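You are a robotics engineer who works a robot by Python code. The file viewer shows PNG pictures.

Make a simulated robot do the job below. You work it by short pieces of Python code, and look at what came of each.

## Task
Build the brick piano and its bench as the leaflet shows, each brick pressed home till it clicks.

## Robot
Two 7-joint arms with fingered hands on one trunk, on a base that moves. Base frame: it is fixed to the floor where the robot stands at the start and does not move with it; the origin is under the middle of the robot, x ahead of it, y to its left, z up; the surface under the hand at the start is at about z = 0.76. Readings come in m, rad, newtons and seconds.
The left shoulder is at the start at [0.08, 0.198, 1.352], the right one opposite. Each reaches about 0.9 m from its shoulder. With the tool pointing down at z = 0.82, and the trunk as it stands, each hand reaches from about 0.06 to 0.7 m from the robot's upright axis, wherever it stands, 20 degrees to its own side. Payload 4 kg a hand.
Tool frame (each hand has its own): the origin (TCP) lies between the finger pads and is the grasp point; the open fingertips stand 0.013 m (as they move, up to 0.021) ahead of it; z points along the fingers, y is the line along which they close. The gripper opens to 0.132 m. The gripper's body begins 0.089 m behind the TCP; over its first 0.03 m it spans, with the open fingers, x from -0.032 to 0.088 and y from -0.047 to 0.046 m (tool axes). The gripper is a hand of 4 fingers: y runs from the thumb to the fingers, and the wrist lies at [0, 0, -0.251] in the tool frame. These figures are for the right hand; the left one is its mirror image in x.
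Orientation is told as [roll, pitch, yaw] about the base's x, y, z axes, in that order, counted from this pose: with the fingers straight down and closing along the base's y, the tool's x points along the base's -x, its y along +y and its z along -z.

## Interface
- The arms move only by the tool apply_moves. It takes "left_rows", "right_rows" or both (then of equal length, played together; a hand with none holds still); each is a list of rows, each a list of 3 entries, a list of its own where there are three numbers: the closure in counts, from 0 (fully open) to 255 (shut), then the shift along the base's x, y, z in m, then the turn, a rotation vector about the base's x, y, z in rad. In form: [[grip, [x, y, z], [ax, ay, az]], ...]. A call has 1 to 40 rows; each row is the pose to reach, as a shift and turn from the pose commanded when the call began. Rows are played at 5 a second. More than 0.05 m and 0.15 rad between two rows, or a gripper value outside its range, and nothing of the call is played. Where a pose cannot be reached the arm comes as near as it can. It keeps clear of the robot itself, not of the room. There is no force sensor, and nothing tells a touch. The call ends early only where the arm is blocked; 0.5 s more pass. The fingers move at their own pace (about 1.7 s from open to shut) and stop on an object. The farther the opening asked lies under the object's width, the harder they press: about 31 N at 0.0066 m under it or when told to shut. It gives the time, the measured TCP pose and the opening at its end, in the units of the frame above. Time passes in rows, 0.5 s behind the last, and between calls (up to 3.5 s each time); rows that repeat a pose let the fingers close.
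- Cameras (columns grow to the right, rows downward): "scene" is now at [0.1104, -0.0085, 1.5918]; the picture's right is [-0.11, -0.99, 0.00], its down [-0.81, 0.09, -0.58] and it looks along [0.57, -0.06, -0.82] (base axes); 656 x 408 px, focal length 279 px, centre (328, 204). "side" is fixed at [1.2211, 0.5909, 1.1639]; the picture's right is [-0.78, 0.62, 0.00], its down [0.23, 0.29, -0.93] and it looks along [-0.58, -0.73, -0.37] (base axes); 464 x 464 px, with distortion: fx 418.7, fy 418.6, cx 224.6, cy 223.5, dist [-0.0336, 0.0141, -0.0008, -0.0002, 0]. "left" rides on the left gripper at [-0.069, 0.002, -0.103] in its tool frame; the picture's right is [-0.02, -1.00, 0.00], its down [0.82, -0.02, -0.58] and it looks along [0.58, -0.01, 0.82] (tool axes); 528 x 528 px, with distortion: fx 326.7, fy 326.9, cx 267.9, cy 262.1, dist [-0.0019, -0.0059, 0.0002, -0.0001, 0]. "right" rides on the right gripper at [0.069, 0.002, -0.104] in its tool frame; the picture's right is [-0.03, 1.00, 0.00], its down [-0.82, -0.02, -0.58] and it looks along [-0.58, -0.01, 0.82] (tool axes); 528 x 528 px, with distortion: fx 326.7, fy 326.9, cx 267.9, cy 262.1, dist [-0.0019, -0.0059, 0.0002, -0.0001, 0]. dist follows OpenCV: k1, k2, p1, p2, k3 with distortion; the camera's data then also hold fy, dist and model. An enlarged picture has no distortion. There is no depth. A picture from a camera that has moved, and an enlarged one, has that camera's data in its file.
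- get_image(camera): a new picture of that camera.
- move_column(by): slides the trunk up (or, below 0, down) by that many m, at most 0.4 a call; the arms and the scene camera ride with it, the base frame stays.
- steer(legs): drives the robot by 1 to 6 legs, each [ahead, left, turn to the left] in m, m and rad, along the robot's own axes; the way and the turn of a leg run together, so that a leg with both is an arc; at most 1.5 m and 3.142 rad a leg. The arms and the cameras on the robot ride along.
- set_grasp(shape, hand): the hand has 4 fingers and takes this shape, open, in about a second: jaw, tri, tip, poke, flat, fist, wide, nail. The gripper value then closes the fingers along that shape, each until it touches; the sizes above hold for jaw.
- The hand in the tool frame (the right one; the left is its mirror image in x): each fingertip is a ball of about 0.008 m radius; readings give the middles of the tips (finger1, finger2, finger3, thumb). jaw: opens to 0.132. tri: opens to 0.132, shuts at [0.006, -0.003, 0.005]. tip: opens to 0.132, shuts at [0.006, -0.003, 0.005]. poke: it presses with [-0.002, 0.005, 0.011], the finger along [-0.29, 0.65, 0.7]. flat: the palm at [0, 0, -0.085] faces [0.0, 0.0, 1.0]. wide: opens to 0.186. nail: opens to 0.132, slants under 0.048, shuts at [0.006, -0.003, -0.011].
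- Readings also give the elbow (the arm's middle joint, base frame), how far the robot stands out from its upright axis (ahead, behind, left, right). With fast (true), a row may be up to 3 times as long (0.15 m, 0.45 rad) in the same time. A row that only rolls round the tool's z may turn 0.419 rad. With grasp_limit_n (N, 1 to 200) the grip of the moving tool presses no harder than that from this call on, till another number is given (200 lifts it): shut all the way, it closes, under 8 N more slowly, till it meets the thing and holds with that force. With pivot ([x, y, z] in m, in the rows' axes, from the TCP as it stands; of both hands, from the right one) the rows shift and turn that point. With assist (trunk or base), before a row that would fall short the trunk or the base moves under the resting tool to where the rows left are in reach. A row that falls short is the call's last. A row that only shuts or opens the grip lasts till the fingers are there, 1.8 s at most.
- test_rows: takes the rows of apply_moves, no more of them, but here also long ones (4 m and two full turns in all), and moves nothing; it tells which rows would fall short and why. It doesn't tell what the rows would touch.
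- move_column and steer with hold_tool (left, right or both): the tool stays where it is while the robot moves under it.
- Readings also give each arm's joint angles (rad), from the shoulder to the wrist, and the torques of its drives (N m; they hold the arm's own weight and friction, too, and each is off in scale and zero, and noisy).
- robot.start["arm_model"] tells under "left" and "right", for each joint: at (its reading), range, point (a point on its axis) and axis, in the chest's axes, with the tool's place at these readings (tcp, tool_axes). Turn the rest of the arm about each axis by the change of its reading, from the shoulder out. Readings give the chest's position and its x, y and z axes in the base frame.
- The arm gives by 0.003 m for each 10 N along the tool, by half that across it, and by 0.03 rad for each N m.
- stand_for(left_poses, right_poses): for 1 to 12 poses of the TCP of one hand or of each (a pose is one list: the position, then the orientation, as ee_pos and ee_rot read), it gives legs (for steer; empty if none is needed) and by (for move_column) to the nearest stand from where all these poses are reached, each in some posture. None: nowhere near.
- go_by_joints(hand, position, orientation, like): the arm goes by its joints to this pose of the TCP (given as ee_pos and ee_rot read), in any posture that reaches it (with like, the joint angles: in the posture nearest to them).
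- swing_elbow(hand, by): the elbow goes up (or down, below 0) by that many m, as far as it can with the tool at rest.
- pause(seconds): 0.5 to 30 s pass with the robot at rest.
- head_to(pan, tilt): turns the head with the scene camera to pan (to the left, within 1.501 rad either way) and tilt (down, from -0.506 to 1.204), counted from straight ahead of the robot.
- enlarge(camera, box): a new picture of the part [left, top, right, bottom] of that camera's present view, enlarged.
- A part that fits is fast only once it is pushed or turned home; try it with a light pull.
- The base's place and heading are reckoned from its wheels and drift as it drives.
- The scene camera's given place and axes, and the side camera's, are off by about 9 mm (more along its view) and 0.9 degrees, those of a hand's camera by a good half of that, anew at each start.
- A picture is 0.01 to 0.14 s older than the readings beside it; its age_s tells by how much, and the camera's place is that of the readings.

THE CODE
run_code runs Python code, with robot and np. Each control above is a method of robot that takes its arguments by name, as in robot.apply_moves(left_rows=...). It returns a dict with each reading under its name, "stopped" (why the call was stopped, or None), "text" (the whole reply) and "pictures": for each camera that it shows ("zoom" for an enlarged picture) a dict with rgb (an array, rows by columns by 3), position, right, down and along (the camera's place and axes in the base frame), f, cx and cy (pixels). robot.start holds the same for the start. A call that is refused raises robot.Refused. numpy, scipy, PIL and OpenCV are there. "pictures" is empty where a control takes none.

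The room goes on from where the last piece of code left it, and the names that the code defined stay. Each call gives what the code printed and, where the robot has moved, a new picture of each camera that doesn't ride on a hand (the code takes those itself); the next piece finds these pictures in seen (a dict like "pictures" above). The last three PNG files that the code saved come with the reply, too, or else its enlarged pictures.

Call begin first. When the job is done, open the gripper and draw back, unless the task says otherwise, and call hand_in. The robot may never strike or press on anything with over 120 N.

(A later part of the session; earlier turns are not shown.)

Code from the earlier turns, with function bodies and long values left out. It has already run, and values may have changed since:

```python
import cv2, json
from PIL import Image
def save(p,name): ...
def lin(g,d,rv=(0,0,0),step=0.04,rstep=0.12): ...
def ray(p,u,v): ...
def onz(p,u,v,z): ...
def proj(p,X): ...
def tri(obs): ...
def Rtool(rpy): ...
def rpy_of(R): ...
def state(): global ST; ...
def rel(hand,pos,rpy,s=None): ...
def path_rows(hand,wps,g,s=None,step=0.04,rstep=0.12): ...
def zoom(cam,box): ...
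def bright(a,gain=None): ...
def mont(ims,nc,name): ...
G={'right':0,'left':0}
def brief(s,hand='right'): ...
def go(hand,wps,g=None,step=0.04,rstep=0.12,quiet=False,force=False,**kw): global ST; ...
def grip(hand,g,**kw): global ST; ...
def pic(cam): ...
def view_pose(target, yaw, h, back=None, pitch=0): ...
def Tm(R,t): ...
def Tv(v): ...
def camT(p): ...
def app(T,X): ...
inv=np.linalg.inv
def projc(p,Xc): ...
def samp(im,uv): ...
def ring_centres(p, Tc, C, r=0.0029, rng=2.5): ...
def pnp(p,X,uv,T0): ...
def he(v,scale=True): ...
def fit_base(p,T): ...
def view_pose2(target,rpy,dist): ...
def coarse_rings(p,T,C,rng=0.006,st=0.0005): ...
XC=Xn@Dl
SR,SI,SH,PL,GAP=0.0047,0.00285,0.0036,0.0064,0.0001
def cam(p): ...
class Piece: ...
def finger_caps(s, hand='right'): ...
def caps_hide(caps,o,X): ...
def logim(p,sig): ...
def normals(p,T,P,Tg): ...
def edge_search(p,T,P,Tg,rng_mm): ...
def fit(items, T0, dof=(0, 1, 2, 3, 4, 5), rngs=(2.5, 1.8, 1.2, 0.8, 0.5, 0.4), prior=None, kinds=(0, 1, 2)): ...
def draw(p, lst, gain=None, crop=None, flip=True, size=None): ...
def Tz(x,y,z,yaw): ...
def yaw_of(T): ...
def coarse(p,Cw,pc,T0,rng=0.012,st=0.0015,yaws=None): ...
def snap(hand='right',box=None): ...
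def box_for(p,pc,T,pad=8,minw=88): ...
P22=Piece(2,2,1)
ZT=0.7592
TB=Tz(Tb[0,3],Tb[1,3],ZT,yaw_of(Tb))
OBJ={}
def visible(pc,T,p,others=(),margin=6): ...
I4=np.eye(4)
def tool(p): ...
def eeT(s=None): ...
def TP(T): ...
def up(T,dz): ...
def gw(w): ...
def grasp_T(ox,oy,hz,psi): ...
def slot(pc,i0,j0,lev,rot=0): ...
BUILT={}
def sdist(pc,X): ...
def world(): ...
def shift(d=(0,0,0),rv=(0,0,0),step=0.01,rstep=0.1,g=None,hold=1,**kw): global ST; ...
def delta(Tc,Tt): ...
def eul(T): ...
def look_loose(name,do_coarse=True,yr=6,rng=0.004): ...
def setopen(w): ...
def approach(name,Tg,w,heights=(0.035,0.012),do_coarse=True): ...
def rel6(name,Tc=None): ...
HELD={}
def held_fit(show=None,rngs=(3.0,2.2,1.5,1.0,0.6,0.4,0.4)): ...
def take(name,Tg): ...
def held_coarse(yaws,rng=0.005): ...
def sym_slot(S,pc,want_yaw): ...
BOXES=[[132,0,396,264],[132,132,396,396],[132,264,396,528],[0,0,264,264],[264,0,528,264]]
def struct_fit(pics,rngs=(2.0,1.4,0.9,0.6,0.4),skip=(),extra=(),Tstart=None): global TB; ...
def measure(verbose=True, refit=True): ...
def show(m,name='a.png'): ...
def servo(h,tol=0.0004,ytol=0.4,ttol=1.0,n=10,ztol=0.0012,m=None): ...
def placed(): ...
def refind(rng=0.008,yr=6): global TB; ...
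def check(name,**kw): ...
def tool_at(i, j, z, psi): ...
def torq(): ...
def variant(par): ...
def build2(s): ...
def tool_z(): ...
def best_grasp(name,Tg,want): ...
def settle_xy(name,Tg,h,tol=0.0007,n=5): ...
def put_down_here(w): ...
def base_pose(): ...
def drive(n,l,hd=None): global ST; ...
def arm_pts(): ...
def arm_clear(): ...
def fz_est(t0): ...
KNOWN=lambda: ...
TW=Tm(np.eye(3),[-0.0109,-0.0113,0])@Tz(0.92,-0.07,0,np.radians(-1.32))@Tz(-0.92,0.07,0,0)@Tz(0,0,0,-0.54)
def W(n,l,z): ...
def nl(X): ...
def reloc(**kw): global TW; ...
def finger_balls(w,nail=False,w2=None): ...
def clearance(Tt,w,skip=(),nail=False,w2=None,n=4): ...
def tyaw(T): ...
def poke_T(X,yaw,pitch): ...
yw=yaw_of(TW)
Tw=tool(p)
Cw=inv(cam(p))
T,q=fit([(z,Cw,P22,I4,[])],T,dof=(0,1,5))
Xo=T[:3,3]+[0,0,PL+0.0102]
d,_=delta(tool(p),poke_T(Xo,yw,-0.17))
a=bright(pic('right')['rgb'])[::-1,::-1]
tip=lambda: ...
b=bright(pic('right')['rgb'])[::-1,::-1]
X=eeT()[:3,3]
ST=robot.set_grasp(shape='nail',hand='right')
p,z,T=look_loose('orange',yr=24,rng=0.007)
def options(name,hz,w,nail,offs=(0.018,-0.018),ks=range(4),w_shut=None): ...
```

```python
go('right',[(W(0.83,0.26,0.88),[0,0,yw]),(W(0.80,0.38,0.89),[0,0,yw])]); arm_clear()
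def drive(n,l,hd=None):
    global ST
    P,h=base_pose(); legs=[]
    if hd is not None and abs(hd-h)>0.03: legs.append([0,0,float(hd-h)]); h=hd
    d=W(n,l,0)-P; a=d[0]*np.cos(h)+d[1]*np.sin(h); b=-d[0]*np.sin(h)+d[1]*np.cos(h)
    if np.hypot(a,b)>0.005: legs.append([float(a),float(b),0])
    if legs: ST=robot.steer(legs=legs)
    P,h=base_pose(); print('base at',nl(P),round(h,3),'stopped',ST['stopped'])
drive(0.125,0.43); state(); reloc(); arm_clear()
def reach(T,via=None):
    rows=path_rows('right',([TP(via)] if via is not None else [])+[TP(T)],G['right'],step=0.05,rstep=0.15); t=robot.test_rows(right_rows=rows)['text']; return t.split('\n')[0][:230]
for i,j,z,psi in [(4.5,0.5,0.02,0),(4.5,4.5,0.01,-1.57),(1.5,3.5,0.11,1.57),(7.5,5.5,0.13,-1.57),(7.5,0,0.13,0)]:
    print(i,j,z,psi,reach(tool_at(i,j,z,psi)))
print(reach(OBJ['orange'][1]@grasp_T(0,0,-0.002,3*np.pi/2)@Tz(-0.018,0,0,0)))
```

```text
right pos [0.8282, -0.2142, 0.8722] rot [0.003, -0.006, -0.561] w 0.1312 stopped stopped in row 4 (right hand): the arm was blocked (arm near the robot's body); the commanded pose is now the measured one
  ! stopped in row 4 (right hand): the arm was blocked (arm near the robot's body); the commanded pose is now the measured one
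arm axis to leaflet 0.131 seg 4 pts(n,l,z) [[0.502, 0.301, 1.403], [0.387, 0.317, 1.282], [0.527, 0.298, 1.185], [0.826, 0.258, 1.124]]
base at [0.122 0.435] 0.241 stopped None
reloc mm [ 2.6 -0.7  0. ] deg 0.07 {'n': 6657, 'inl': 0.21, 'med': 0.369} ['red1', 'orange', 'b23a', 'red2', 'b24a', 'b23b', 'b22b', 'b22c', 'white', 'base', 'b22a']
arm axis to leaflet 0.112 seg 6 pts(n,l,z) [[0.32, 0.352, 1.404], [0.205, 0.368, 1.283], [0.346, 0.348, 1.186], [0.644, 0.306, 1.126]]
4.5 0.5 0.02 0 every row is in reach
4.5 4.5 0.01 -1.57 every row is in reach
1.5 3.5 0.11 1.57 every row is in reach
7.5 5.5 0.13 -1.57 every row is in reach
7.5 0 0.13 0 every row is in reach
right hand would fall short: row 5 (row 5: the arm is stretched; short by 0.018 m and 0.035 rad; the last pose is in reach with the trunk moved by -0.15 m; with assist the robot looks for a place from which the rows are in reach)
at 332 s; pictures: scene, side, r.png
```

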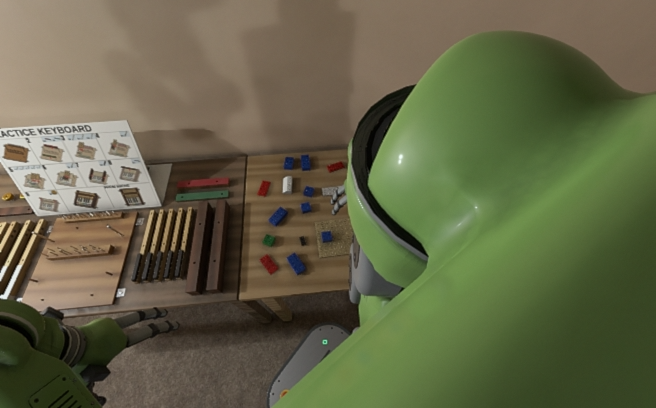

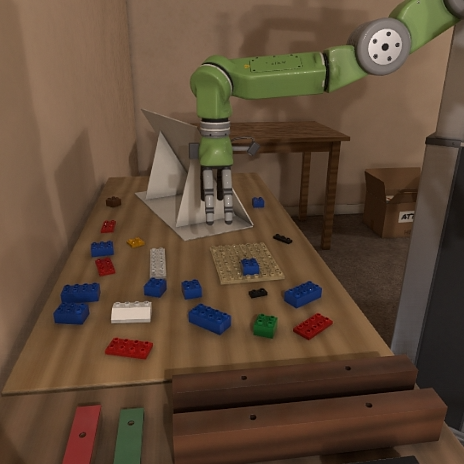

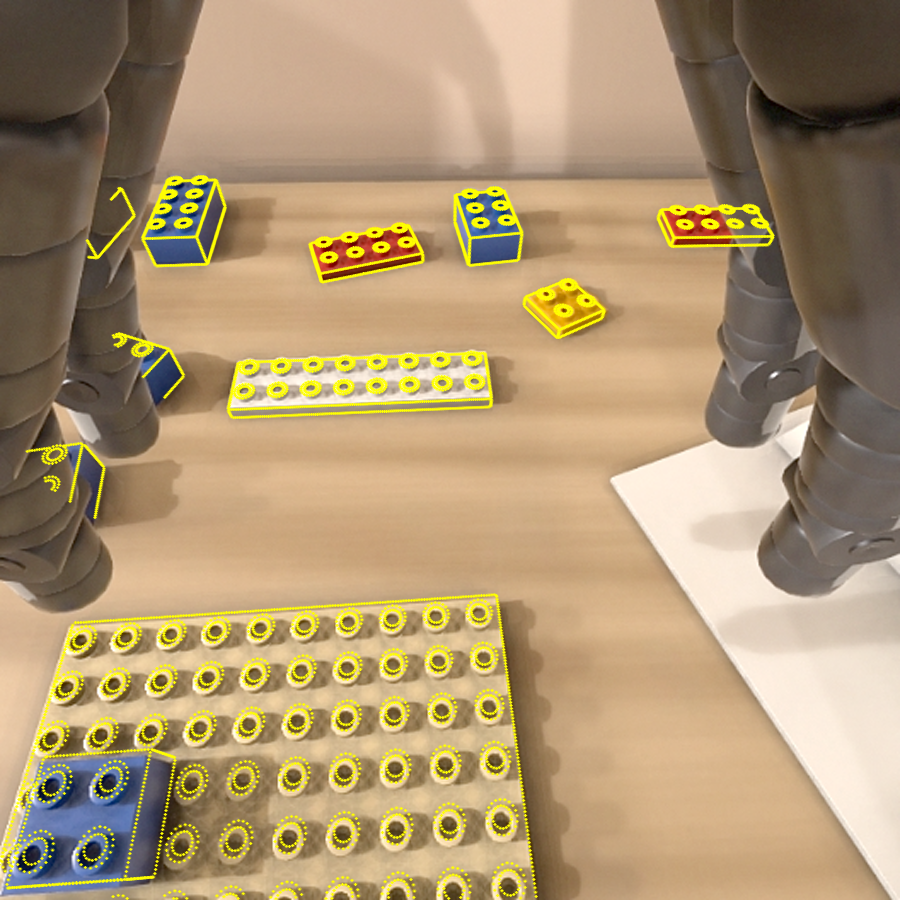

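```python
_go=go
def go(hand,wps,**kw):
    s=_go(hand,wps,**kw)
    if s['stopped'] or 'out of reach' in s['text']: raise RuntimeError('move cut short')
    return s
_shift=shift
def shift(*a,**kw):
    s=_shift(*a,**kw)
    if s['stopped'] or 'out of reach' in s['text']: raise RuntimeError('shift cut short')
    return s
ST=robot.swing_elbow(hand='right',by=-0.04); print(ST['right_joint angles'])
go('right',[(W(0.70,0.34,0.87),[0,0,yw]),(W(0.79,0.30,0.86),[0,0,yw+0.5])]); arm_clear()
ST=robot.move_column(by=-0.05,hold_tool='right'); print(ST['chest position']); arm_clear()
Tg=grasp_T(0,0,-0.0019,3*np.pi/2)@Tz(-0.018,0,0,0)
print(reach(OBJ['orange'][1]@Tg))
setopen(0.040)
go('right',[TP(up(OBJ['orange'][1]@Tg,0.06))]); arm_clear()
p,z,T=approach('orange',Tg,0.04,heights=(0.035,0.016)); arm_clear()
Image.fromarray(draw(p,[(pc,inv(cam(p))@T_,(255,255,0)) for k,(pc,T_) in world().items()],size=900)).save('r.png')
```

```text
[0.942, -0.763, 1.524, 0.73, 2.588, 1.789, 0.878]
right pos [0.823, -0.1582, 0.8591] rot [0.004, -0.002, -0.06] w 0.1312 stopped None
arm axis to leaflet 0.148 seg 4 pts(n,l,z) [[0.322, 0.352, 1.402], [0.33, 0.351, 1.234], [0.495, 0.333, 1.192], [0.79, 0.301, 1.11]]
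[0.3279, 0.3084, 1.3613]
arm axis to leaflet 0.14 seg 4 pts(n,l,z) [[0.32, 0.352, 1.361], [0.318, 0.352, 1.193], [0.486, 0.333, 1.159], [0.787, 0.299, 1.111]]
every row is in reach
right pos [0.8321, -0.2365, 0.8178] rot [0.0, 0.005, -0.052] w 0.0398 stopped None
arm axis to leaflet 0.101 seg 4 pts(n,l,z) [[0.322, 0.351, 1.353], [0.392, 0.336, 1.201], [0.555, 0.301, 1.163], [0.842, 0.24, 1.069]]
orange [ 0.8166 -0.2354  0.7593] 1.5183 {'n': 330, 'inl': 0.92, 'med': 0.068}
orange [ 0.816  -0.2365  0.7592] 1.5175 {'n': 329, 'inl': 0.87, 'med': 0.038}
arm axis to leaflet 0.084 seg 4 pts(n,l,z) [[0.322, 0.352, 1.348], [0.406, 0.333, 1.204], [0.565, 0.299, 1.148], [0.84, 0.239, 1.026]]
at 343 s; pictures: scene, side, r.png
```

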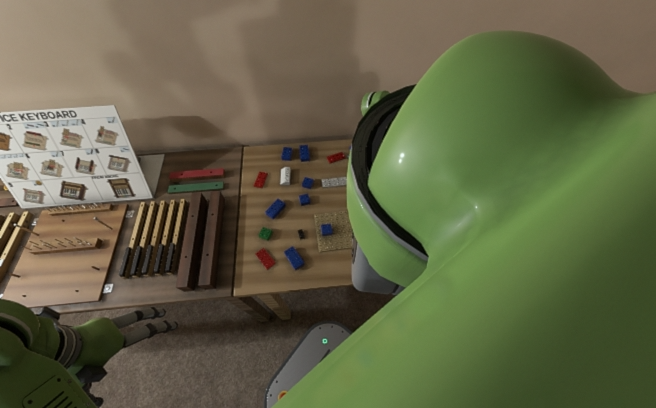

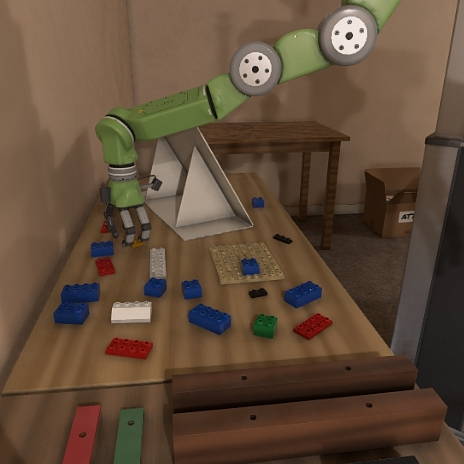

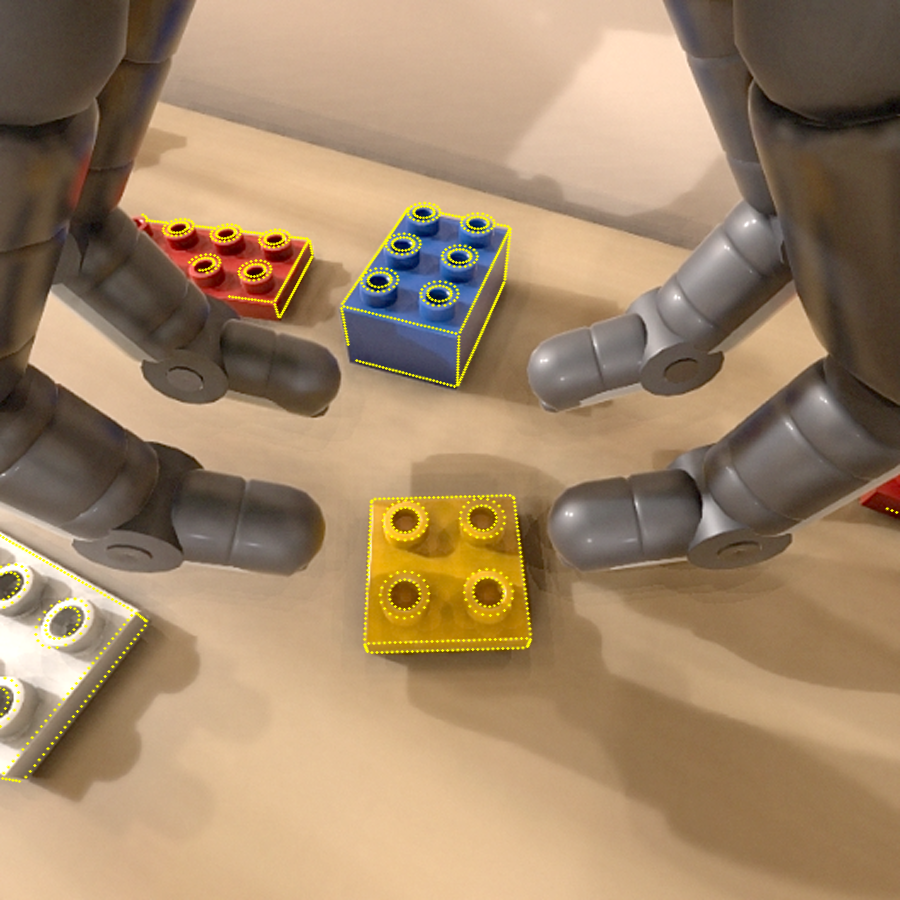

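```python
shift(*delta(tool(p),up(T@Tg,0.003)),step=0.005)
p,z,T,d=settle_xy('orange',Tg,0.003,tol=0.0006); arm_clear()
shift([0,0,d[2]-0.003-0.0005],step=0.002); p,z,T=look_loose('orange',False); print(delta(tool(p),T@Tg))
grip('right',255,grasp_limit_n=5); state(); print(ST['right_grip_width'],ST['right_fingertips'])
take('orange',Tg); p,z=held_fit(); a=draw(p,[(P22,inv(XC)@HELD['T'],(255,255,0))],size=780,crop=[130,110,400,380])
shift([0,0,0.008],step=0.003); state(); print(ST['right_grip_width'],ST['right_fingertips'])
p,z=held_fit(); print((tool(p)@HELD['T'])[:3,3])
mont([a,draw(z,[(P22,inv(XC)@HELD['T'],(255,255,0))],size=780)],2,'a.png')
```

```text
orange [ 0.8155 -0.2367  0.7592] 1.5176 {'n': 329, 'inl': 0.89, 'med': 0.04}
orange [ 0.8156 -0.2367  0.7593] 1.5177 {'n': 329, 'inl': 0.88, 'med': 0.041}
left [-0.3 -0.1  0.4] [ 4. -2. -3.]
arm axis to leaflet 0.082 seg 4 pts(n,l,z) [[0.322, 0.352, 1.348], [0.416, 0.332, 1.21], [0.572, 0.299, 1.146], [0.843, 0.241, 1.013]]
orange [ 0.8172 -0.2364  0.7593] 1.5182 {'n': 329, 'inl': 0.9, 'med': 0.044}
(array([ 0.0001, -0.0008, -0.0003]), array([ 0.0018, -0.0034, -0.0031]))
0.025 [[0.018, 0.0227, -0.0114], [-0.0172, 0.0155, -0.012], [-0.0177, -0.0162, -0.0109], [0.0183, -0.025, -0.0112]]
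held: tool in piece mm [  0.31 -18.14  -2.47] deg [ -0.12   0.36 -89.77] {'n': 306, 'inl': 0.89, 'med': 0.031} w 0.025
0.0064 [[0.0186, 0.0176, -0.0114], [-0.0183, 0.0059, -0.0099], [-0.0183, -0.0061, -0.0099], [0.0185, -0.0142, -0.0111]]
held: tool in piece mm [ -0.46 -19.92   1.63] deg [ -0.59  -7.3  -89.56] {'n': 207, 'inl': 0.44, 'med': 0.142} w 0.0064
[ 0.8149 -0.2354  0.7654]
at 349 s; pictures: scene, side, a.png
```

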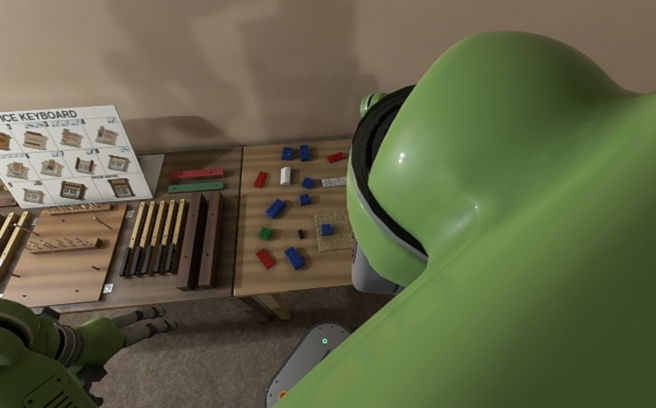

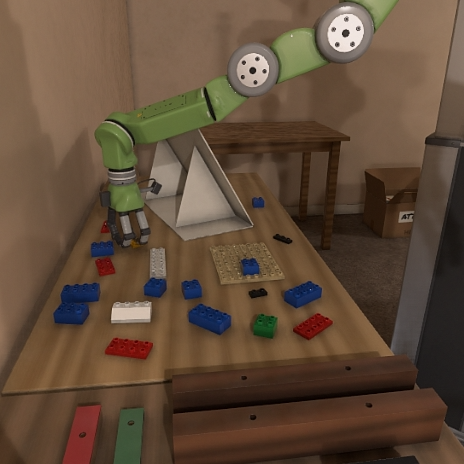

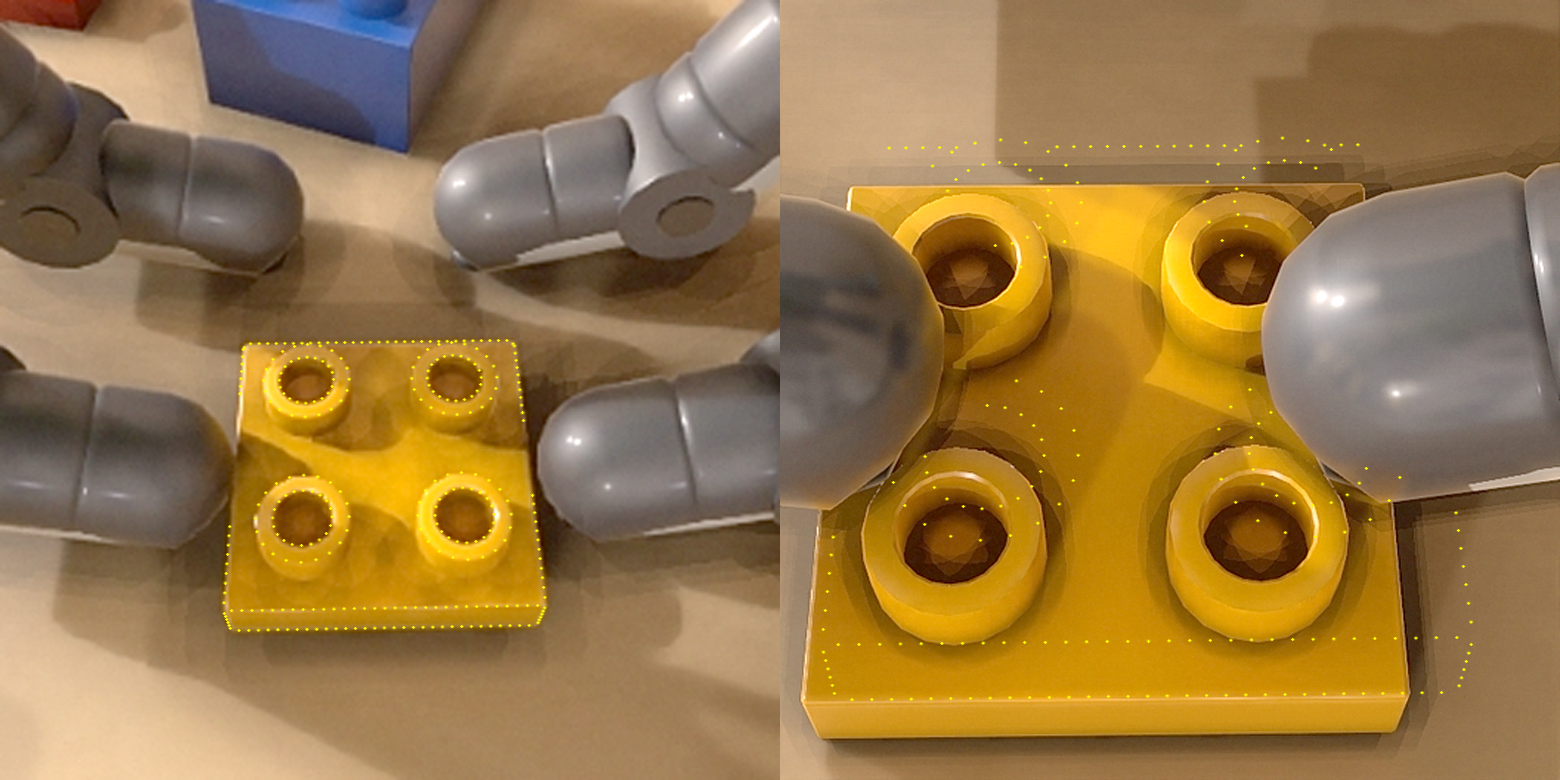

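```python
setopen(0.040); HELD.clear(); OBJ['orange']=[P22,T]
p,z,T=look_loose('orange')
shift(*delta(tool(p),up(T@Tg,0.003)),step=0.005)
p,z,T,d=settle_xy('orange',Tg,0.003,tol=0.0006)
shift([0,0,d[2]-0.003],step=0.002); p,z,T=look_loose('orange',False); print(delta(tool(p),T@Tg))
grip('right',255,grasp_limit_n=5)
for k in range(6): state(); print(ST['t'],ST['right_grip_width'],ST['right_fingertips'])
take('orange',Tg); p,z=held_fit(); a=draw(p,[(P22,inv(XC)@HELD['T'],(255,255,0))],size=780,crop=[130,110,400,380])
for k in range(3):
    shift([0,0,0.002],step=0.002); state(); print(ST['right_grip_width'],ST['right_fingertips'])
    p,z=held_fit(); print((tool(p)@HELD['T'])[:3,3])
mont([a,draw(z,[(P22,inv(XC)@HELD['T'],(255,255,0))],size=780)],2,'a.png')
```

```text
orange [ 0.8154 -0.2333  0.7592] 1.5108 {'n': 329, 'inl': 0.9, 'med': 0.05}
orange [ 0.8163 -0.2328  0.7594] 1.507 {'n': 329, 'inl': 0.67, 'med': 0.107}
orange [ 0.8147 -0.2334  0.7595] 1.5092 {'n': 329, 'inl': 0.94, 'med': 0.071}
orange [ 0.8151 -0.2341  0.7596] 1.5098 {'n': 329, 'inl': 0.87, 'med': 0.037}
left [-0.  -0.1  0.2] [-3. -3. -4.]
orange [ 0.8164 -0.2336  0.7596] 1.5095 {'n': 329, 'inl': 0.91, 'med': 0.043}
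(array([ 0.0002, -0.0004, -0.0009]), array([-0.0029, -0.0006, -0.0048]))
356.3 0.0167 [[0.0178, 0.022, -0.011], [-0.0179, 0.0067, -0.0103], [-0.0179, -0.0074, -0.0099], [0.0187, -0.0267, -0.01]]
356.8 0.0128 [[0.0176, 0.0216, -0.0102], [-0.0181, 0.0067, -0.0121], [-0.019, -0.0057, -0.0128], [0.0188, -0.02, -0.0099]]
357.4 0.0127 [[0.0176, 0.0216, -0.0102], [-0.0181, 0.0067, -0.0121], [-0.019, -0.0057, -0.0128], [0.0188, -0.02, -0.0099]]
357.9 0.0127 [[0.0176, 0.0216, -0.0102], [-0.0181, 0.0067, -0.0121], [-0.019, -0.0057, -0.0128], [0.0188, -0.02, -0.0099]]
358.4 0.0127 [[0.0176, 0.0216, -0.0102], [-0.0181, 0.0067, -0.0121], [-0.019, -0.0057, -0.0128], [0.0188, -0.02, -0.0099]]
358.9 0.0127 [[0.0176, 0.0216, -0.0102], [-0.0181, 0.0067, -0.0121], [-0.019, -0.0057, -0.0128], [0.0188, -0.02, -0.0099]]
held: tool in piece mm [ -0.79 -18.12   0.35] deg [  0.13   0.32 -89.57] {'n': 292, 'inl': 0.88, 'med': 0.028} w 0.0127
0.0124 [[0.0176, 0.0216, -0.0102], [-0.0181, 0.0067, -0.0121], [-0.019, -0.0057, -0.0128], [0.0188, -0.02, -0.0099]]
held: tool in piece mm [ -0.86 -18.04   0.73] deg [  0.18   0.37 -89.63] {'n': 292, 'inl': 0.88, 'med': 0.03} w 0.0124
[ 0.8156 -0.2322  0.7598]
0.0121 [[0.0176, 0.0216, -0.0102], [-0.0181, 0.0067, -0.0121], [-0.019, -0.0057, -0.0128], [0.0188, -0.02, -0.0099]]
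held: tool in piece mm [ -1.08 -18.11   1.37] deg [  0.19   0.35 -89.67] {'n': 290, 'inl': 0.84, 'med': 0.031} w 0.0121
[ 0.814  -0.2308  0.7604]
0.0121 [[0.0176, 0.0216, -0.0102], [-0.0181, 0.0067, -0.0121], [-0.019, -0.0057, -0.0128], [0.0188, -0.02, -0.0099]]
held: tool in piece mm [ -1.07 -18.11   1.44] deg [  0.24   0.25 -89.67] {'n': 290, 'inl': 0.85, 'med': 0.034} w 0.0121
[ 0.8153 -0.2323  0.7619]
at 362 s; pictures: scene, side, a.png
```

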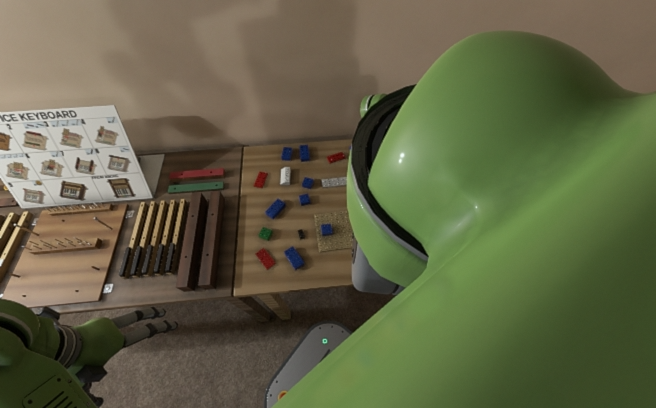

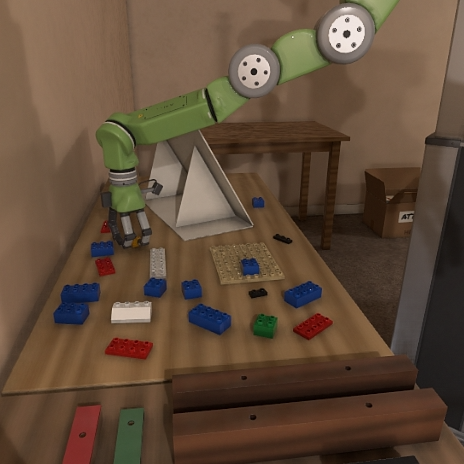

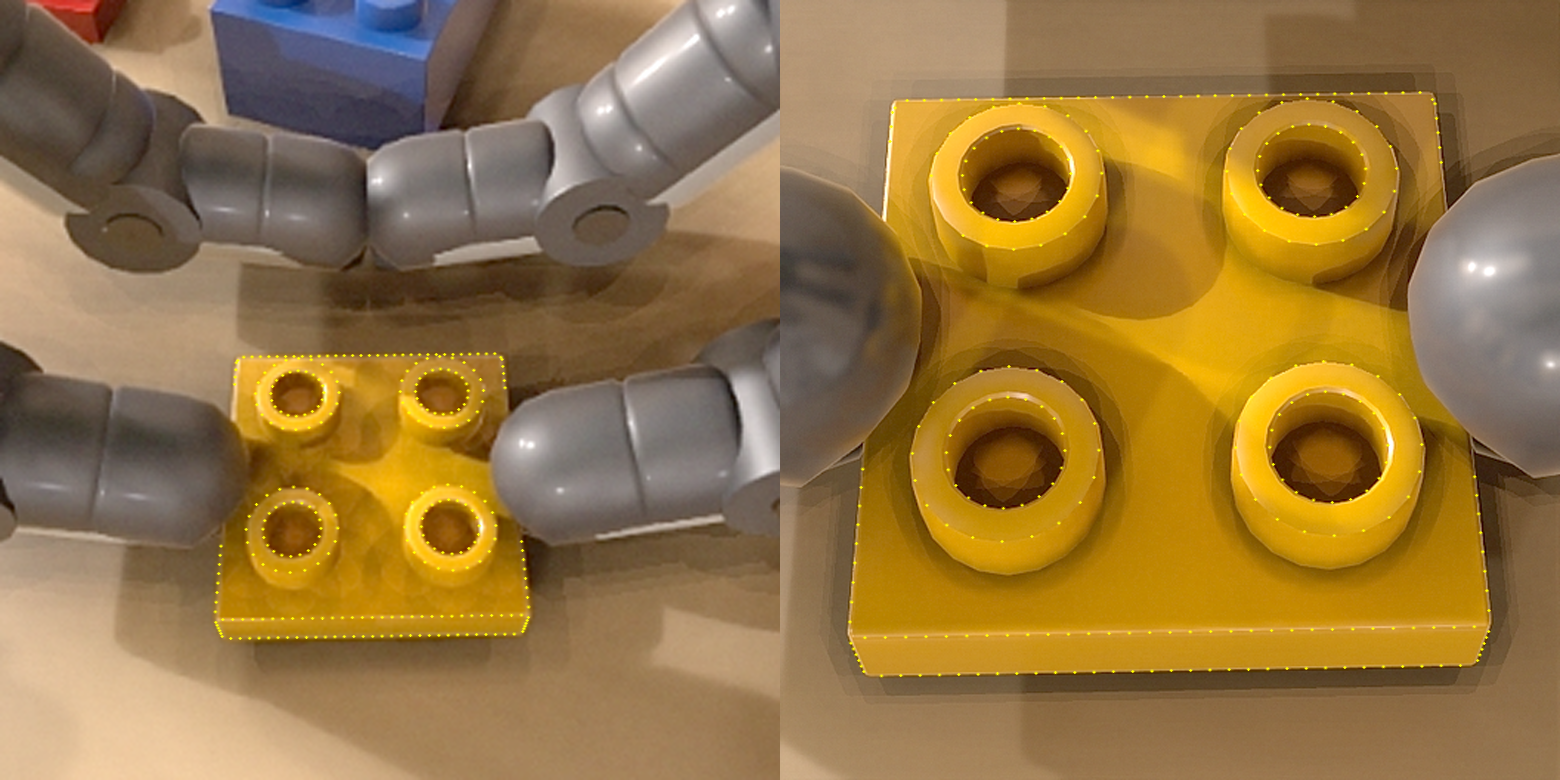

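```python
shift([0,0,0.006],step=0.003); ST=robot.pause(seconds=3); p,z=held_fit(); print((tool(p)@HELD['T'])[:3,3])
assert (tool(p)@HELD['T'])[2,3]>ZT+0.005
shift([0,0,0.035],step=0.008); p,z=held_fit()
SLOT=sym_slot(slot(P22,4,4,0),P22,yw-1.53); Tt=TB@SLOT@inv(HELD['T']); print(tyaw(Tt),clearance(up(Tt,0.0028),0.026,nail=True,w2=0.0))
zc=eeT()[2,3]
go('right',[(W(0.76,0.33,zc+0.005),[0,0,yw+0.3]),(W(0.68,0.36,zc+0.005),[0,0,yw-1.0]),TP(up(Tt,0.04))],step=0.02,rstep=0.08); state(); arm_clear()
p,z=held_fit(); refind(); shift(*delta(tool(p),up(TB@SLOT@inv(HELD['T']),0.015)),step=0.008)
m=measure(); show(m)
```

```text
held: tool in piece mm [ -0.64 -18.08   2.01] deg [ -1.06  -0.08 -89.48] {'n': 281, 'inl': 0.91, 'med': 0.04} w 0.0118
[ 0.8152 -0.2318  0.7676]
held: tool in piece mm [ -0.67 -17.98   2.1 ] deg [ -1.08   0.03 -89.48] {'n': 281, 'inl': 0.93, 'med': 0.038} w 0.0118
-87.0 [('base', 2.2), ('table', 12.9), ('b22a', 24.0), ('b22c', 90.6)]
right pos [0.6916, -0.0236, 0.8067] rot [-0.017, 0.001, -2.086] w 0.0118 stopped None
arm axis to leaflet 0.157 seg 5 pts(n,l,z) [[0.321, 0.352, 1.347], [0.22, 0.354, 1.212], [0.306, 0.352, 1.063], [0.613, 0.344, 1.058]]
held: tool in piece mm [ -0.72 -18.1    1.93] deg [ -1.33   0.18 -89.53] {'n': 284, 'inl': 0.93, 'med': 0.021} w 0.0118
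refind [0.6841 0.0016 0.7592] -2.0895
off i,j,z mm [-0.9  -1.29 14.93] deg [ 0.29 -0.17  0.47] fit 0.87 0.93 base [0.6854 0.0017 0.7596] -2.0902 tcp-in-piece [ -0.8 -18.1   2. ]
at 376 s; pictures: scene, side, a.png
```

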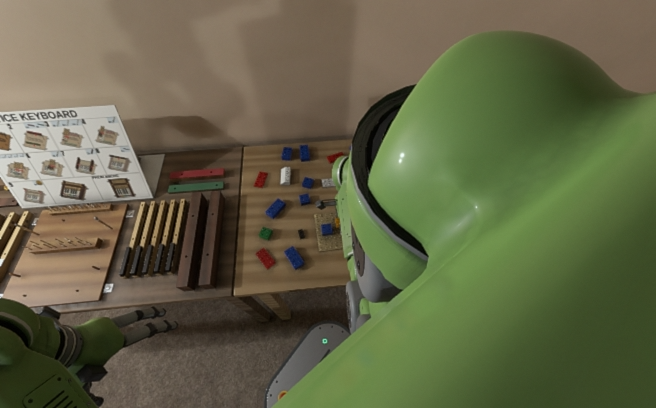

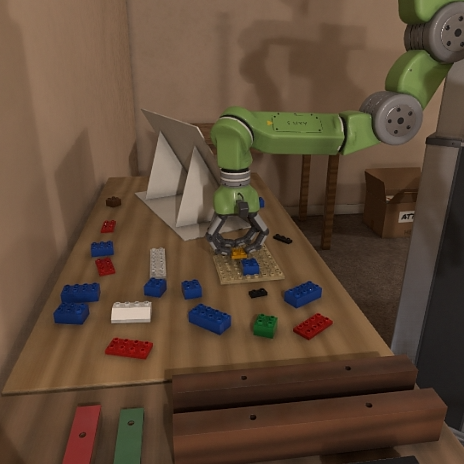

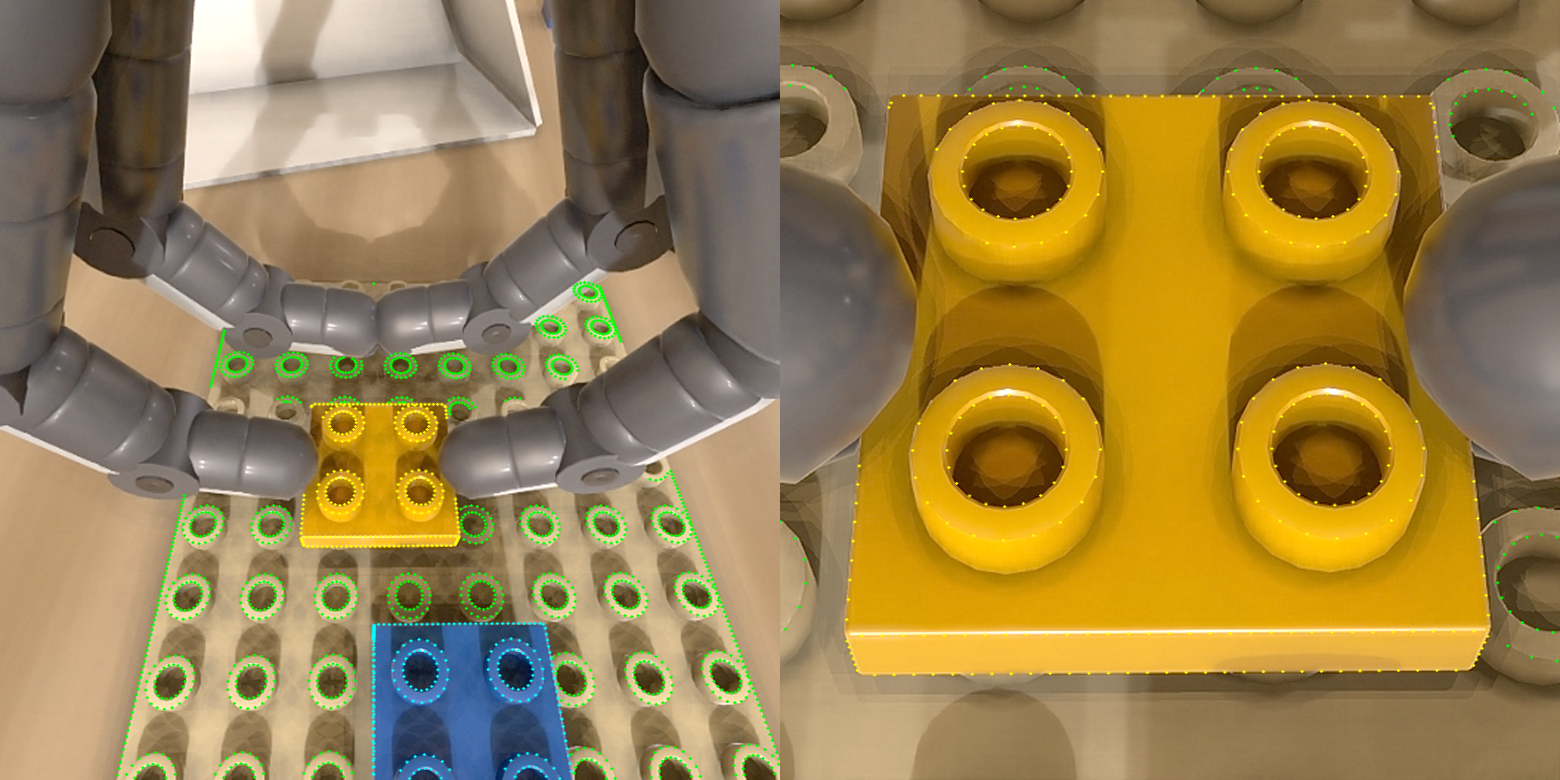

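```python
ST=robot.move_column(by=0.06,hold_tool='right'); print(ST['right_joint angles'])
m=servo(0.0062,tol=0.0005)
def lower(m,target=0.0031,maxsteps=6,st=0.0013):
    t0=torq(); tot=0
    for k in range(maxsteps):
        c=-0.5*m['e'].copy(); c[2]=-st
        if np.hypot(*m['e'][:2])<0.0003 or m['e'][2]<0.004: c[:2]=0
        shift(m['T'][:3,:3]@c,step=0.001,hold=1); tot+=st; m=measure(); print('   cmd',round(tot*1000,1),'F',fz_est(t0))
        if m['e'][2]<target: break
    return m
m=lower(m); show(m)
```

```text
[0.824, -0.499, 0.733, 1.211, 2.594, 1.761, 2.52]
off i,j,z mm [-0.63 -1.03 13.96] deg [ 0.35 -0.04  0.44] fit 0.84 0.92 base [0.6853 0.0008 0.7592] -2.0904 tcp-in-piece [ -0.8 -18.1   2.1]
off i,j,z mm [-0.55 -0.63  6.85] deg [ 0.13  0.43 -0.11] fit 0.82 0.93 base [0.6845 0.0012 0.7594] -2.0918 tcp-in-piece [ -0.7 -18.1   2. ]
off i,j,z mm [0.3  0.12 7.38] deg [ 0.3   0.39 -0.12] fit 0.82 0.93 base [0.6855 0.0007 0.7589] -2.0933 tcp-in-piece [ -0.7 -18.1   2. ]
off i,j,z mm [ 0.63 -0.61  6.13] deg [-0.18  0.39 -0.09] fit 0.82 0.95 base [ 0.6849 -0.0003  0.7589] -2.0905 tcp-in-piece [ -0.8 -18.1   2. ]
   cmd 1.3 F [-0.4  0.   0.3]
off i,j,z mm [ 0.13 -0.05  4.36] deg [-0.63  0.44 -0.06] fit 0.84 0.93 base [0.6853 0.0005 0.7584] -2.0905 tcp-in-piece [ -0.8 -18.1   2.2]
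   cmd 2.6 F [-0.4 -0.   0.7]
off i,j,z mm [ 0.1  -0.    3.34] deg [-0.36 -0.09 -0.03] fit 0.84 0.94 base [0.6855 0.0007 0.7593] -2.0911 tcp-in-piece [ -0.8 -18.1   1.8]
   cmd 3.9 F [ 0.2 -0.6  1.6]
off i,j,z mm [ 0.09 -0.    3.22] deg [ 0.11 -0.35 -0.09] fit 0.83 0.96 base [0.6856 0.0007 0.7594] -2.0914 tcp-in-piece [ -0.6 -18.1   1.3]
   cmd 5.2 F [-2.7  1.9  6.2]
off i,j,z mm [0.11 0.01 3.04] deg [ 0.51 -0.58 -0.14] fit 0.84 0.96 base [0.6857 0.0017 0.7587] -2.0898 tcp-in-piece [ -0.5 -18.    0.6]
   cmd 6.5 F [-1.1  1.4  7.6]
at 385 s; pictures: scene, side, a.png
```

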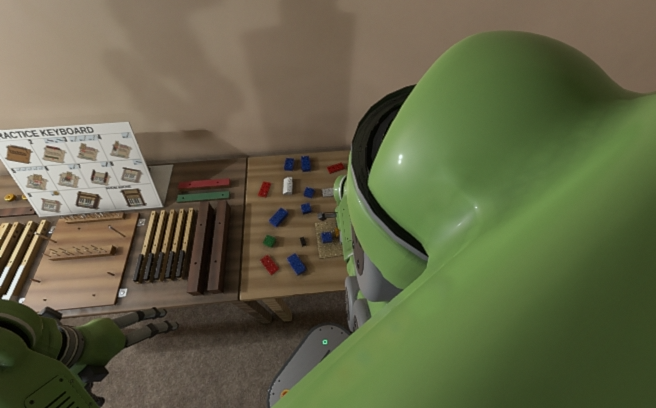

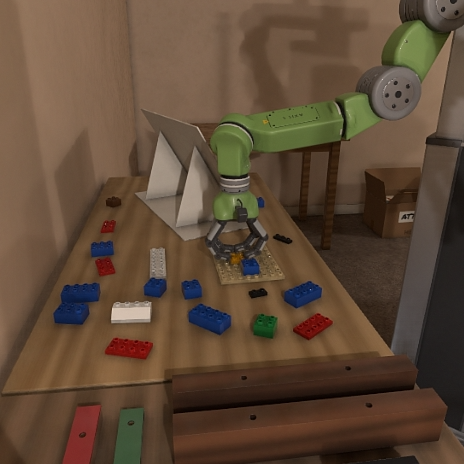

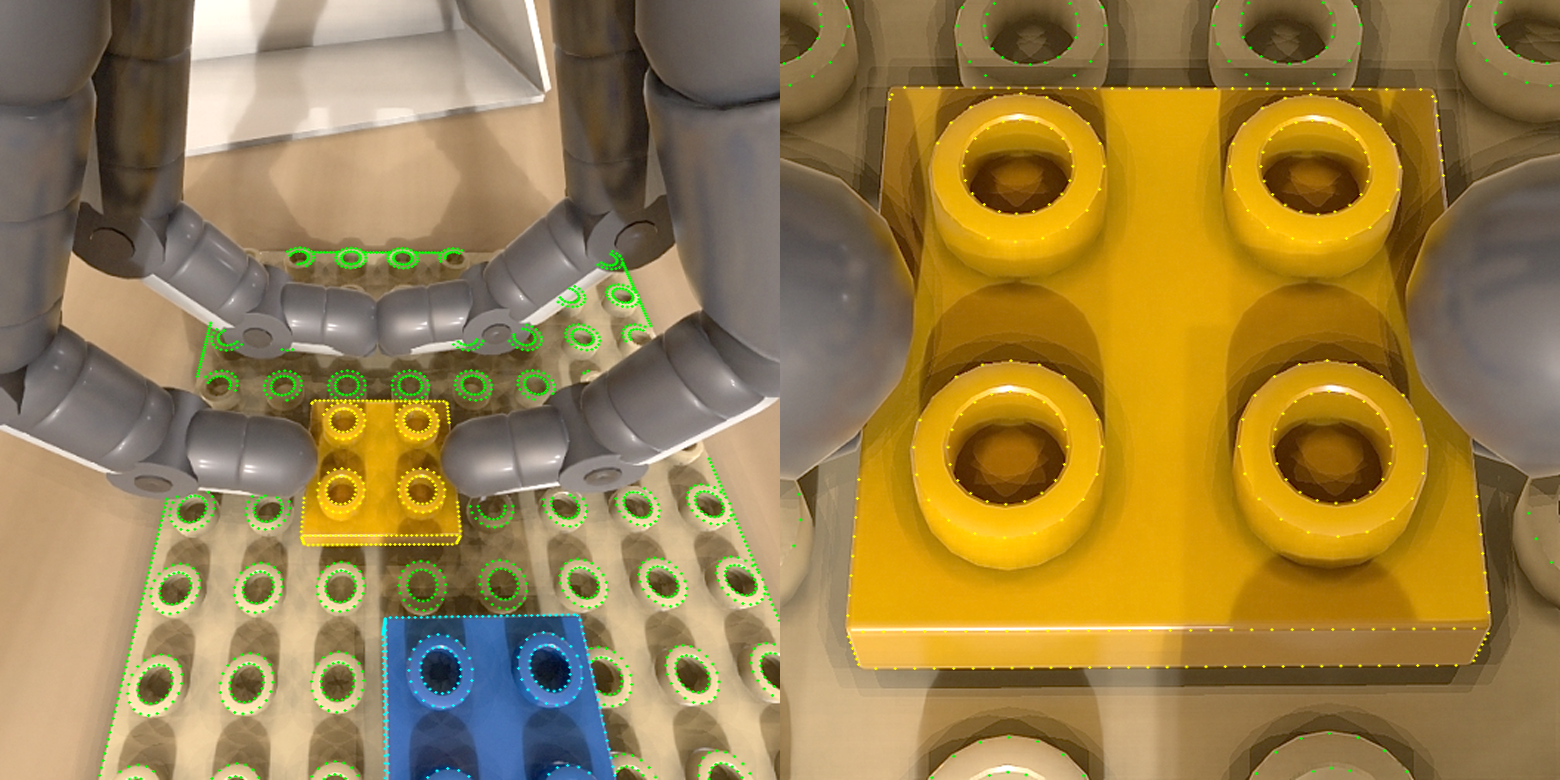

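```python
shift([0,0,0.0025],step=0.002); grip('right',gw(0.038)); state(); placed()
shift([0,0,0.025],step=0.006); m=check('orange',Tg=Tz(0,0,0.003,0))
def press(name,i,j,ztop,psi,px=0.018,depth=0.012,lift=0.012,watch=True,maxF=45,step=0.003,Tg=None):
    # shut jaw; the pair at tool x=px comes down on (i,j); ztop = height of the piece's top face over the table when home
    f=lambda: tool_at(i,j,ztop+0.020,psi)@Tz(-px,0,0,0)
    d,rv=delta(eeT(),up(f(),0.012))
    if np.linalg.norm(d[:2])>0.004 or np.linalg.norm(rv)>0.05:
        zc=max(eeT()[2,3],f()[2,3]+0.012); T1=f(); T1[2,3]=zc; go('right',[TP(T1)],step=0.02,quiet=True)
    shift(*delta(eeT(),up(f(),0.007)),step=0.008)
    for k in range(3):
        p=snap(); struct_fit([snap(box=b) for b in BOXES[:3]],skip=[name],extra=[(BUILT[name][0],TB@BUILT[name][1])]); d,rv=delta(tool(p),f())
        if np.hypot(*d[:2])<0.0009: break
        shift([d[0]*.8,d[1]*.8,0],hold=2)
    t0=torq(); tot=0; z0=-d[2]
    shift([0,0,-(z0-0.001)],step=0.002)
    while tot<depth-1e-6:
        shift([0,0,-step],step=0.0015); tot+=step; F=fz_est(t0)
        print('   depth',round(tot*1000-1),'F',F,'tcp over top',round((ST['right_ee_pos'][2]-ZT-ztop)*1000,1))
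        if watch: m=check(name,verbose=False,Tg=Tg)
        if F[2]>maxF: break
    shift([0,0,tot+lift],step=0.004)
ST=robot.set_grasp(shape='jaw',hand='right'); grip('right',255,grasp_limit_n=200); state()
print(clearance(tool_at(4.5,4.5,PL*2+0.017,-np.pi/2)@Tz(-0.018,0,0,0),-0.006,skip=['orange']))
press('orange',4.5,4.5,PL*2,-np.pi/2,depth=0.012,Tg=Tz(0,0,0.001,0))
m=check('orange'); show(m)
```

```text
orange off i,j,z mm [0.13 0.05 3.03] deg [ 0.53 -0.52 -0.02] fit 0.9 0.94 base [0.6862 0.0015 0.7598] -2.0924
   on-grid fit: z 3.26 deg [-0.24 -0.24 -0.  ] corner gaps [3.26 3.12 3.39 3.26] 0.92
[('base', 3.7), ('table', 14.6), ('b22a', 24.1), ('leaf', 99.7)]
   depth 2 F [1.5 1.3 7.7] tcp over top 20.5
   on-grid fit: z 2.63 deg [-0.02 -0.63  0.  ] corner gaps [2.46 2.45 2.81 2.8 ] 0.65
   depth 5 F [-0.2  2.7 17.2] tcp over top 19.8
   on-grid fit: z 4.11 deg [-1.88  5.54 -0.05] corner gaps [6.15 5.12 3.1  2.08] 0.61
   depth 8 F [-0.6  3.3 21.4] tcp over top 17.9
   on-grid fit: z 2.29 deg [-0.45  5.11 -0.  ] corner gaps [3.81 3.57 1.01 0.76] 0.76
   depth 11 F [-0.6  1.  21.7] tcp over top 16.3
   on-grid fit: z 0.41 deg [-0.3  -0.24  0.  ] corner gaps [0.43 0.26 0.56 0.39] 0.93
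orange off i,j,z mm [ 0.13 -0.07 -0.  ] deg [-0.15 -0.22  0.05] fit 0.9 0.9 base [0.6822 0.0047 0.7598] -2.092
   on-grid fit: z 0.37 deg [-0.09 -0.19  0.  ] corner gaps [0.34 0.29 0.45 0.4 ] 0.9
at 406 s; pictures: scene, side, a.png
```

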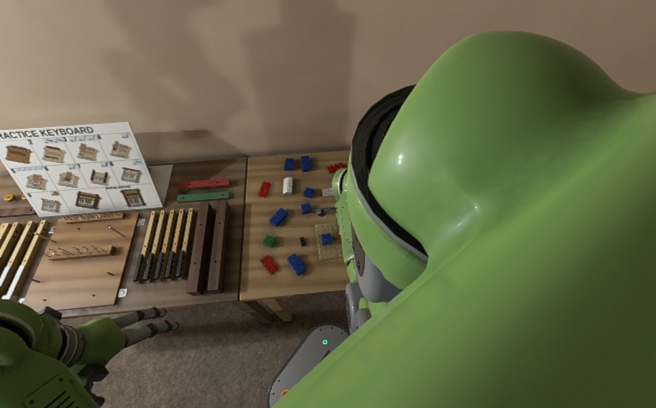

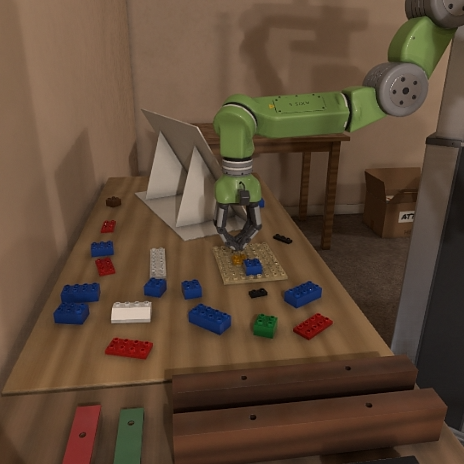

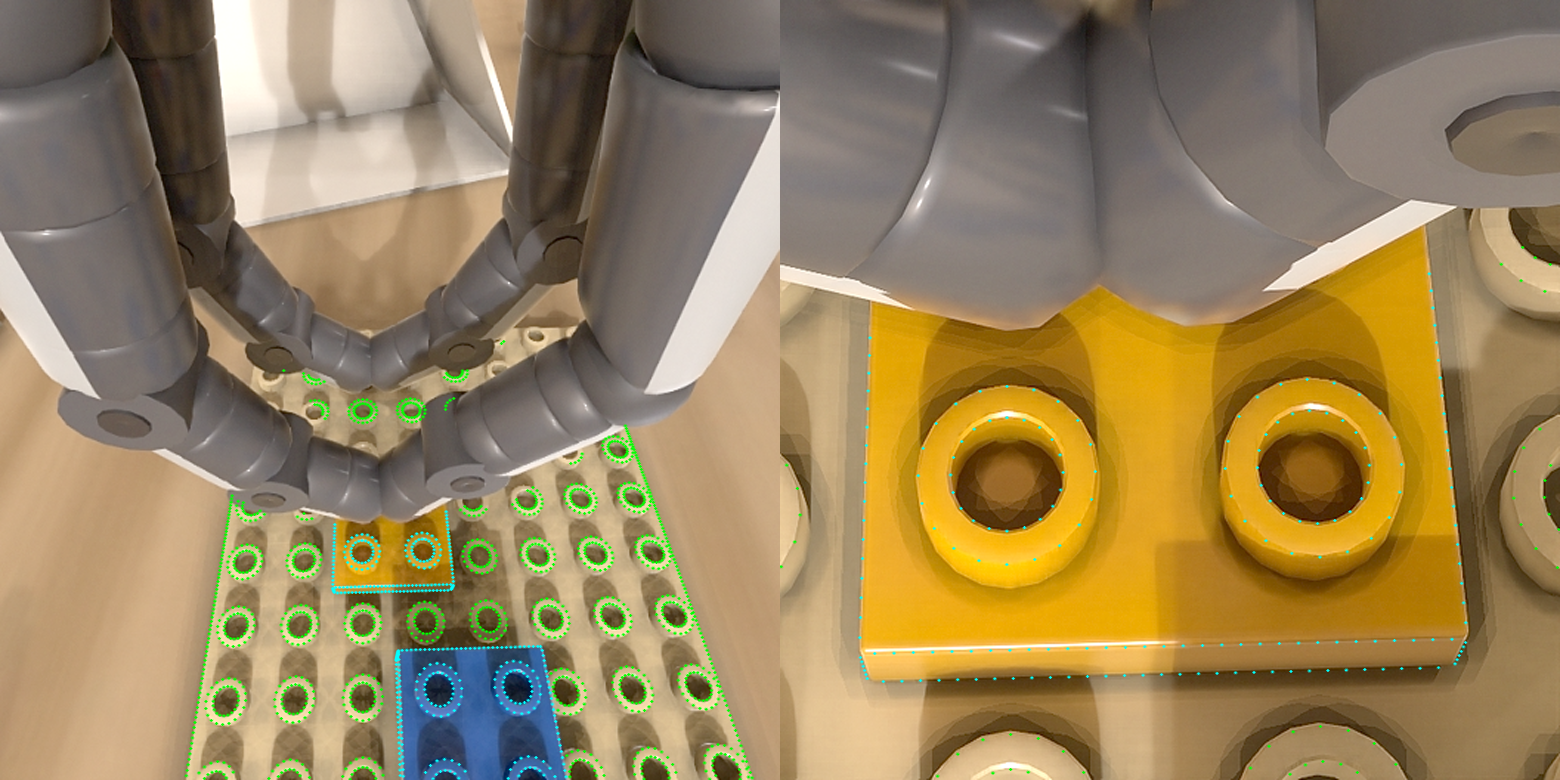

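```python
print('baseplate n,l',nl(TB[:3,3]),np.degrees(yaw_of(TB)-yaw_of(TW)))
_fc=finger_caps
def finger_caps(s,hand='right'):
    if s.get('right_shape')!='poke': return _fc(s,hand)
    caps=[]
    for x,sg in((0.0175,1),(-0.0175,1),(-0.018,-1)):
        a=np.array([x,sg*0.0105,-0.033]);b=np.array([x,sg*0.031,-0.026]);c=np.array([x,sg*0.057,-0.046]);d=np.array([x,sg*0.031,-0.087])
        caps+=[(a,b,0.0105),(b,c,0.0115),(c,d,0.012)]
    a=np.array([-0.001,0.001,0.005]);b=np.array([0.005,-0.013,-0.010]);c=np.array([0.016,-0.026,-0.039]);d=np.array([0.018,-0.031,-0.087])
    return caps+[(a,b,0.0105),(b,c,0.012),(c,d,0.0125)]
def poke(name,i,j,ztop,psi,depth=0.015,lift=0.012,watch=True,maxF=40,step=0.003,Tg=None,over=0.0156):
    # thumb comes down on (i,j); ztop = height over the table of the face it meets when the piece is home
    f=lambda: tool_at(i,j,ztop+over,psi)@Tz(0.0012,-0.0007,0,0)
    d,rv=delta(eeT(),up(f(),0.016))
    if np.linalg.norm(d[:2])>0.004 or np.linalg.norm(rv)>0.05:
        T1=f(); T1[2,3]=max(eeT()[2,3],T1[2,3]+0.016); go('right',[TP(T1)],step=0.02,quiet=True)
    shift(*delta(eeT(),up(f(),0.011)),step=0.008)
    for k in range(4):
        p=snap(); T,q=struct_fit([snap(box=b) for b in BOXES[:3]],skip=[name],extra=[(BUILT[name][0],TB@BUILT[name][1])]); d,rv=delta(tool(p),f())
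        if np.hypot(*d[:2])<0.0008: break
        shift([d[0]*.8,d[1]*.8,0],hold=2)
    print('poke at',i,j,'left',(d*1000).round(1),q['inl'])
    t0=torq(); tot=0
    shift([0,0,d[2]+0.003],step=0.002); tot=-0.003
    while tot<depth-1e-6:
        shift([0,0,-step],step=0.0015); tot+=step; F=fz_est(t0)
        print('   depth',round(tot*1000),'F',F,'tcp over top',round((ST['right_ee_pos'][2]-ZT-ztop)*1000,1),'thumb',ST['right_fingertips'][3])
        if watch: m=check(name,verbose=False,Tg=Tg)
        if F[2]>maxF: break
    shift([0,0,tot+lift],step=0.004)
shift([0,0,0.015]); ST=robot.set_grasp(shape='poke',hand='right'); G['right']=0; state()
poke('orange',4.5,4.5,PL*2,-np.pi/2,depth=0.015,maxF=36)
m=check('orange'); show(m)
```

```text
baseplate n,l [0.585 0.364] -87.67520684186601
poke at 4.5 4.5 left [  0.    0.  -11.9] 0.92
   depth 0 F [-4.7  3.1 10.2] tcp over top 17.0 thumb [0.0, 0.0002, 0.005]
   on-grid fit: z 0.51 deg [-0.41 -0.32  0.01] corner gaps [0.54 0.31 0.71 0.49] 0.85
   depth 3 F [-5.5  5.2 18.1] tcp over top 16.7 thumb [0.0, 0.0002, 0.005]
   on-grid fit: z 0.47 deg [-0.35 -0.31  0.01] corner gaps [0.48 0.29 0.65 0.46] 0.91
   depth 6 F [-2.6  4.9 20.1] tcp over top 16.8 thumb [0.0, 0.0002, 0.005]
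   on-grid fit: z 0.46 deg [-0.33 -0.3   0.  ] corner gaps [0.47 0.29 0.63 0.45] 0.92
   depth 9 F [-6.4  6.2 30.2] tcp over top 15.8 thumb [0.0003, 0.0008, 0.0032]
   on-grid fit: z 0.47 deg [-0.46 -0.22  0.  ] corner gaps [0.54 0.29 0.66 0.41] 0.88
   depth 12 F [-7.1  9.1 38.6] tcp over top 16.0 thumb [-0.0002, 0.0008, 0.0049]
   on-grid fit: z 0.35 deg [-0.22 -0.1   0.  ] corner gaps [0.38 0.26 0.43 0.31] 0.88
orange off i,j,z mm [-2.08 -1.16  3.79] deg [-0.99  2.55 -0.04] fit 0.47 0.51 base [0.6827 0.0049 0.7587] -2.0886
   on-grid fit: z 4.55 deg [ 0.9   1.13 -0.  ] corner gaps [4.61 5.1  3.99 4.48] 0.49
at 419 s; pictures: scene, side, a.png
```

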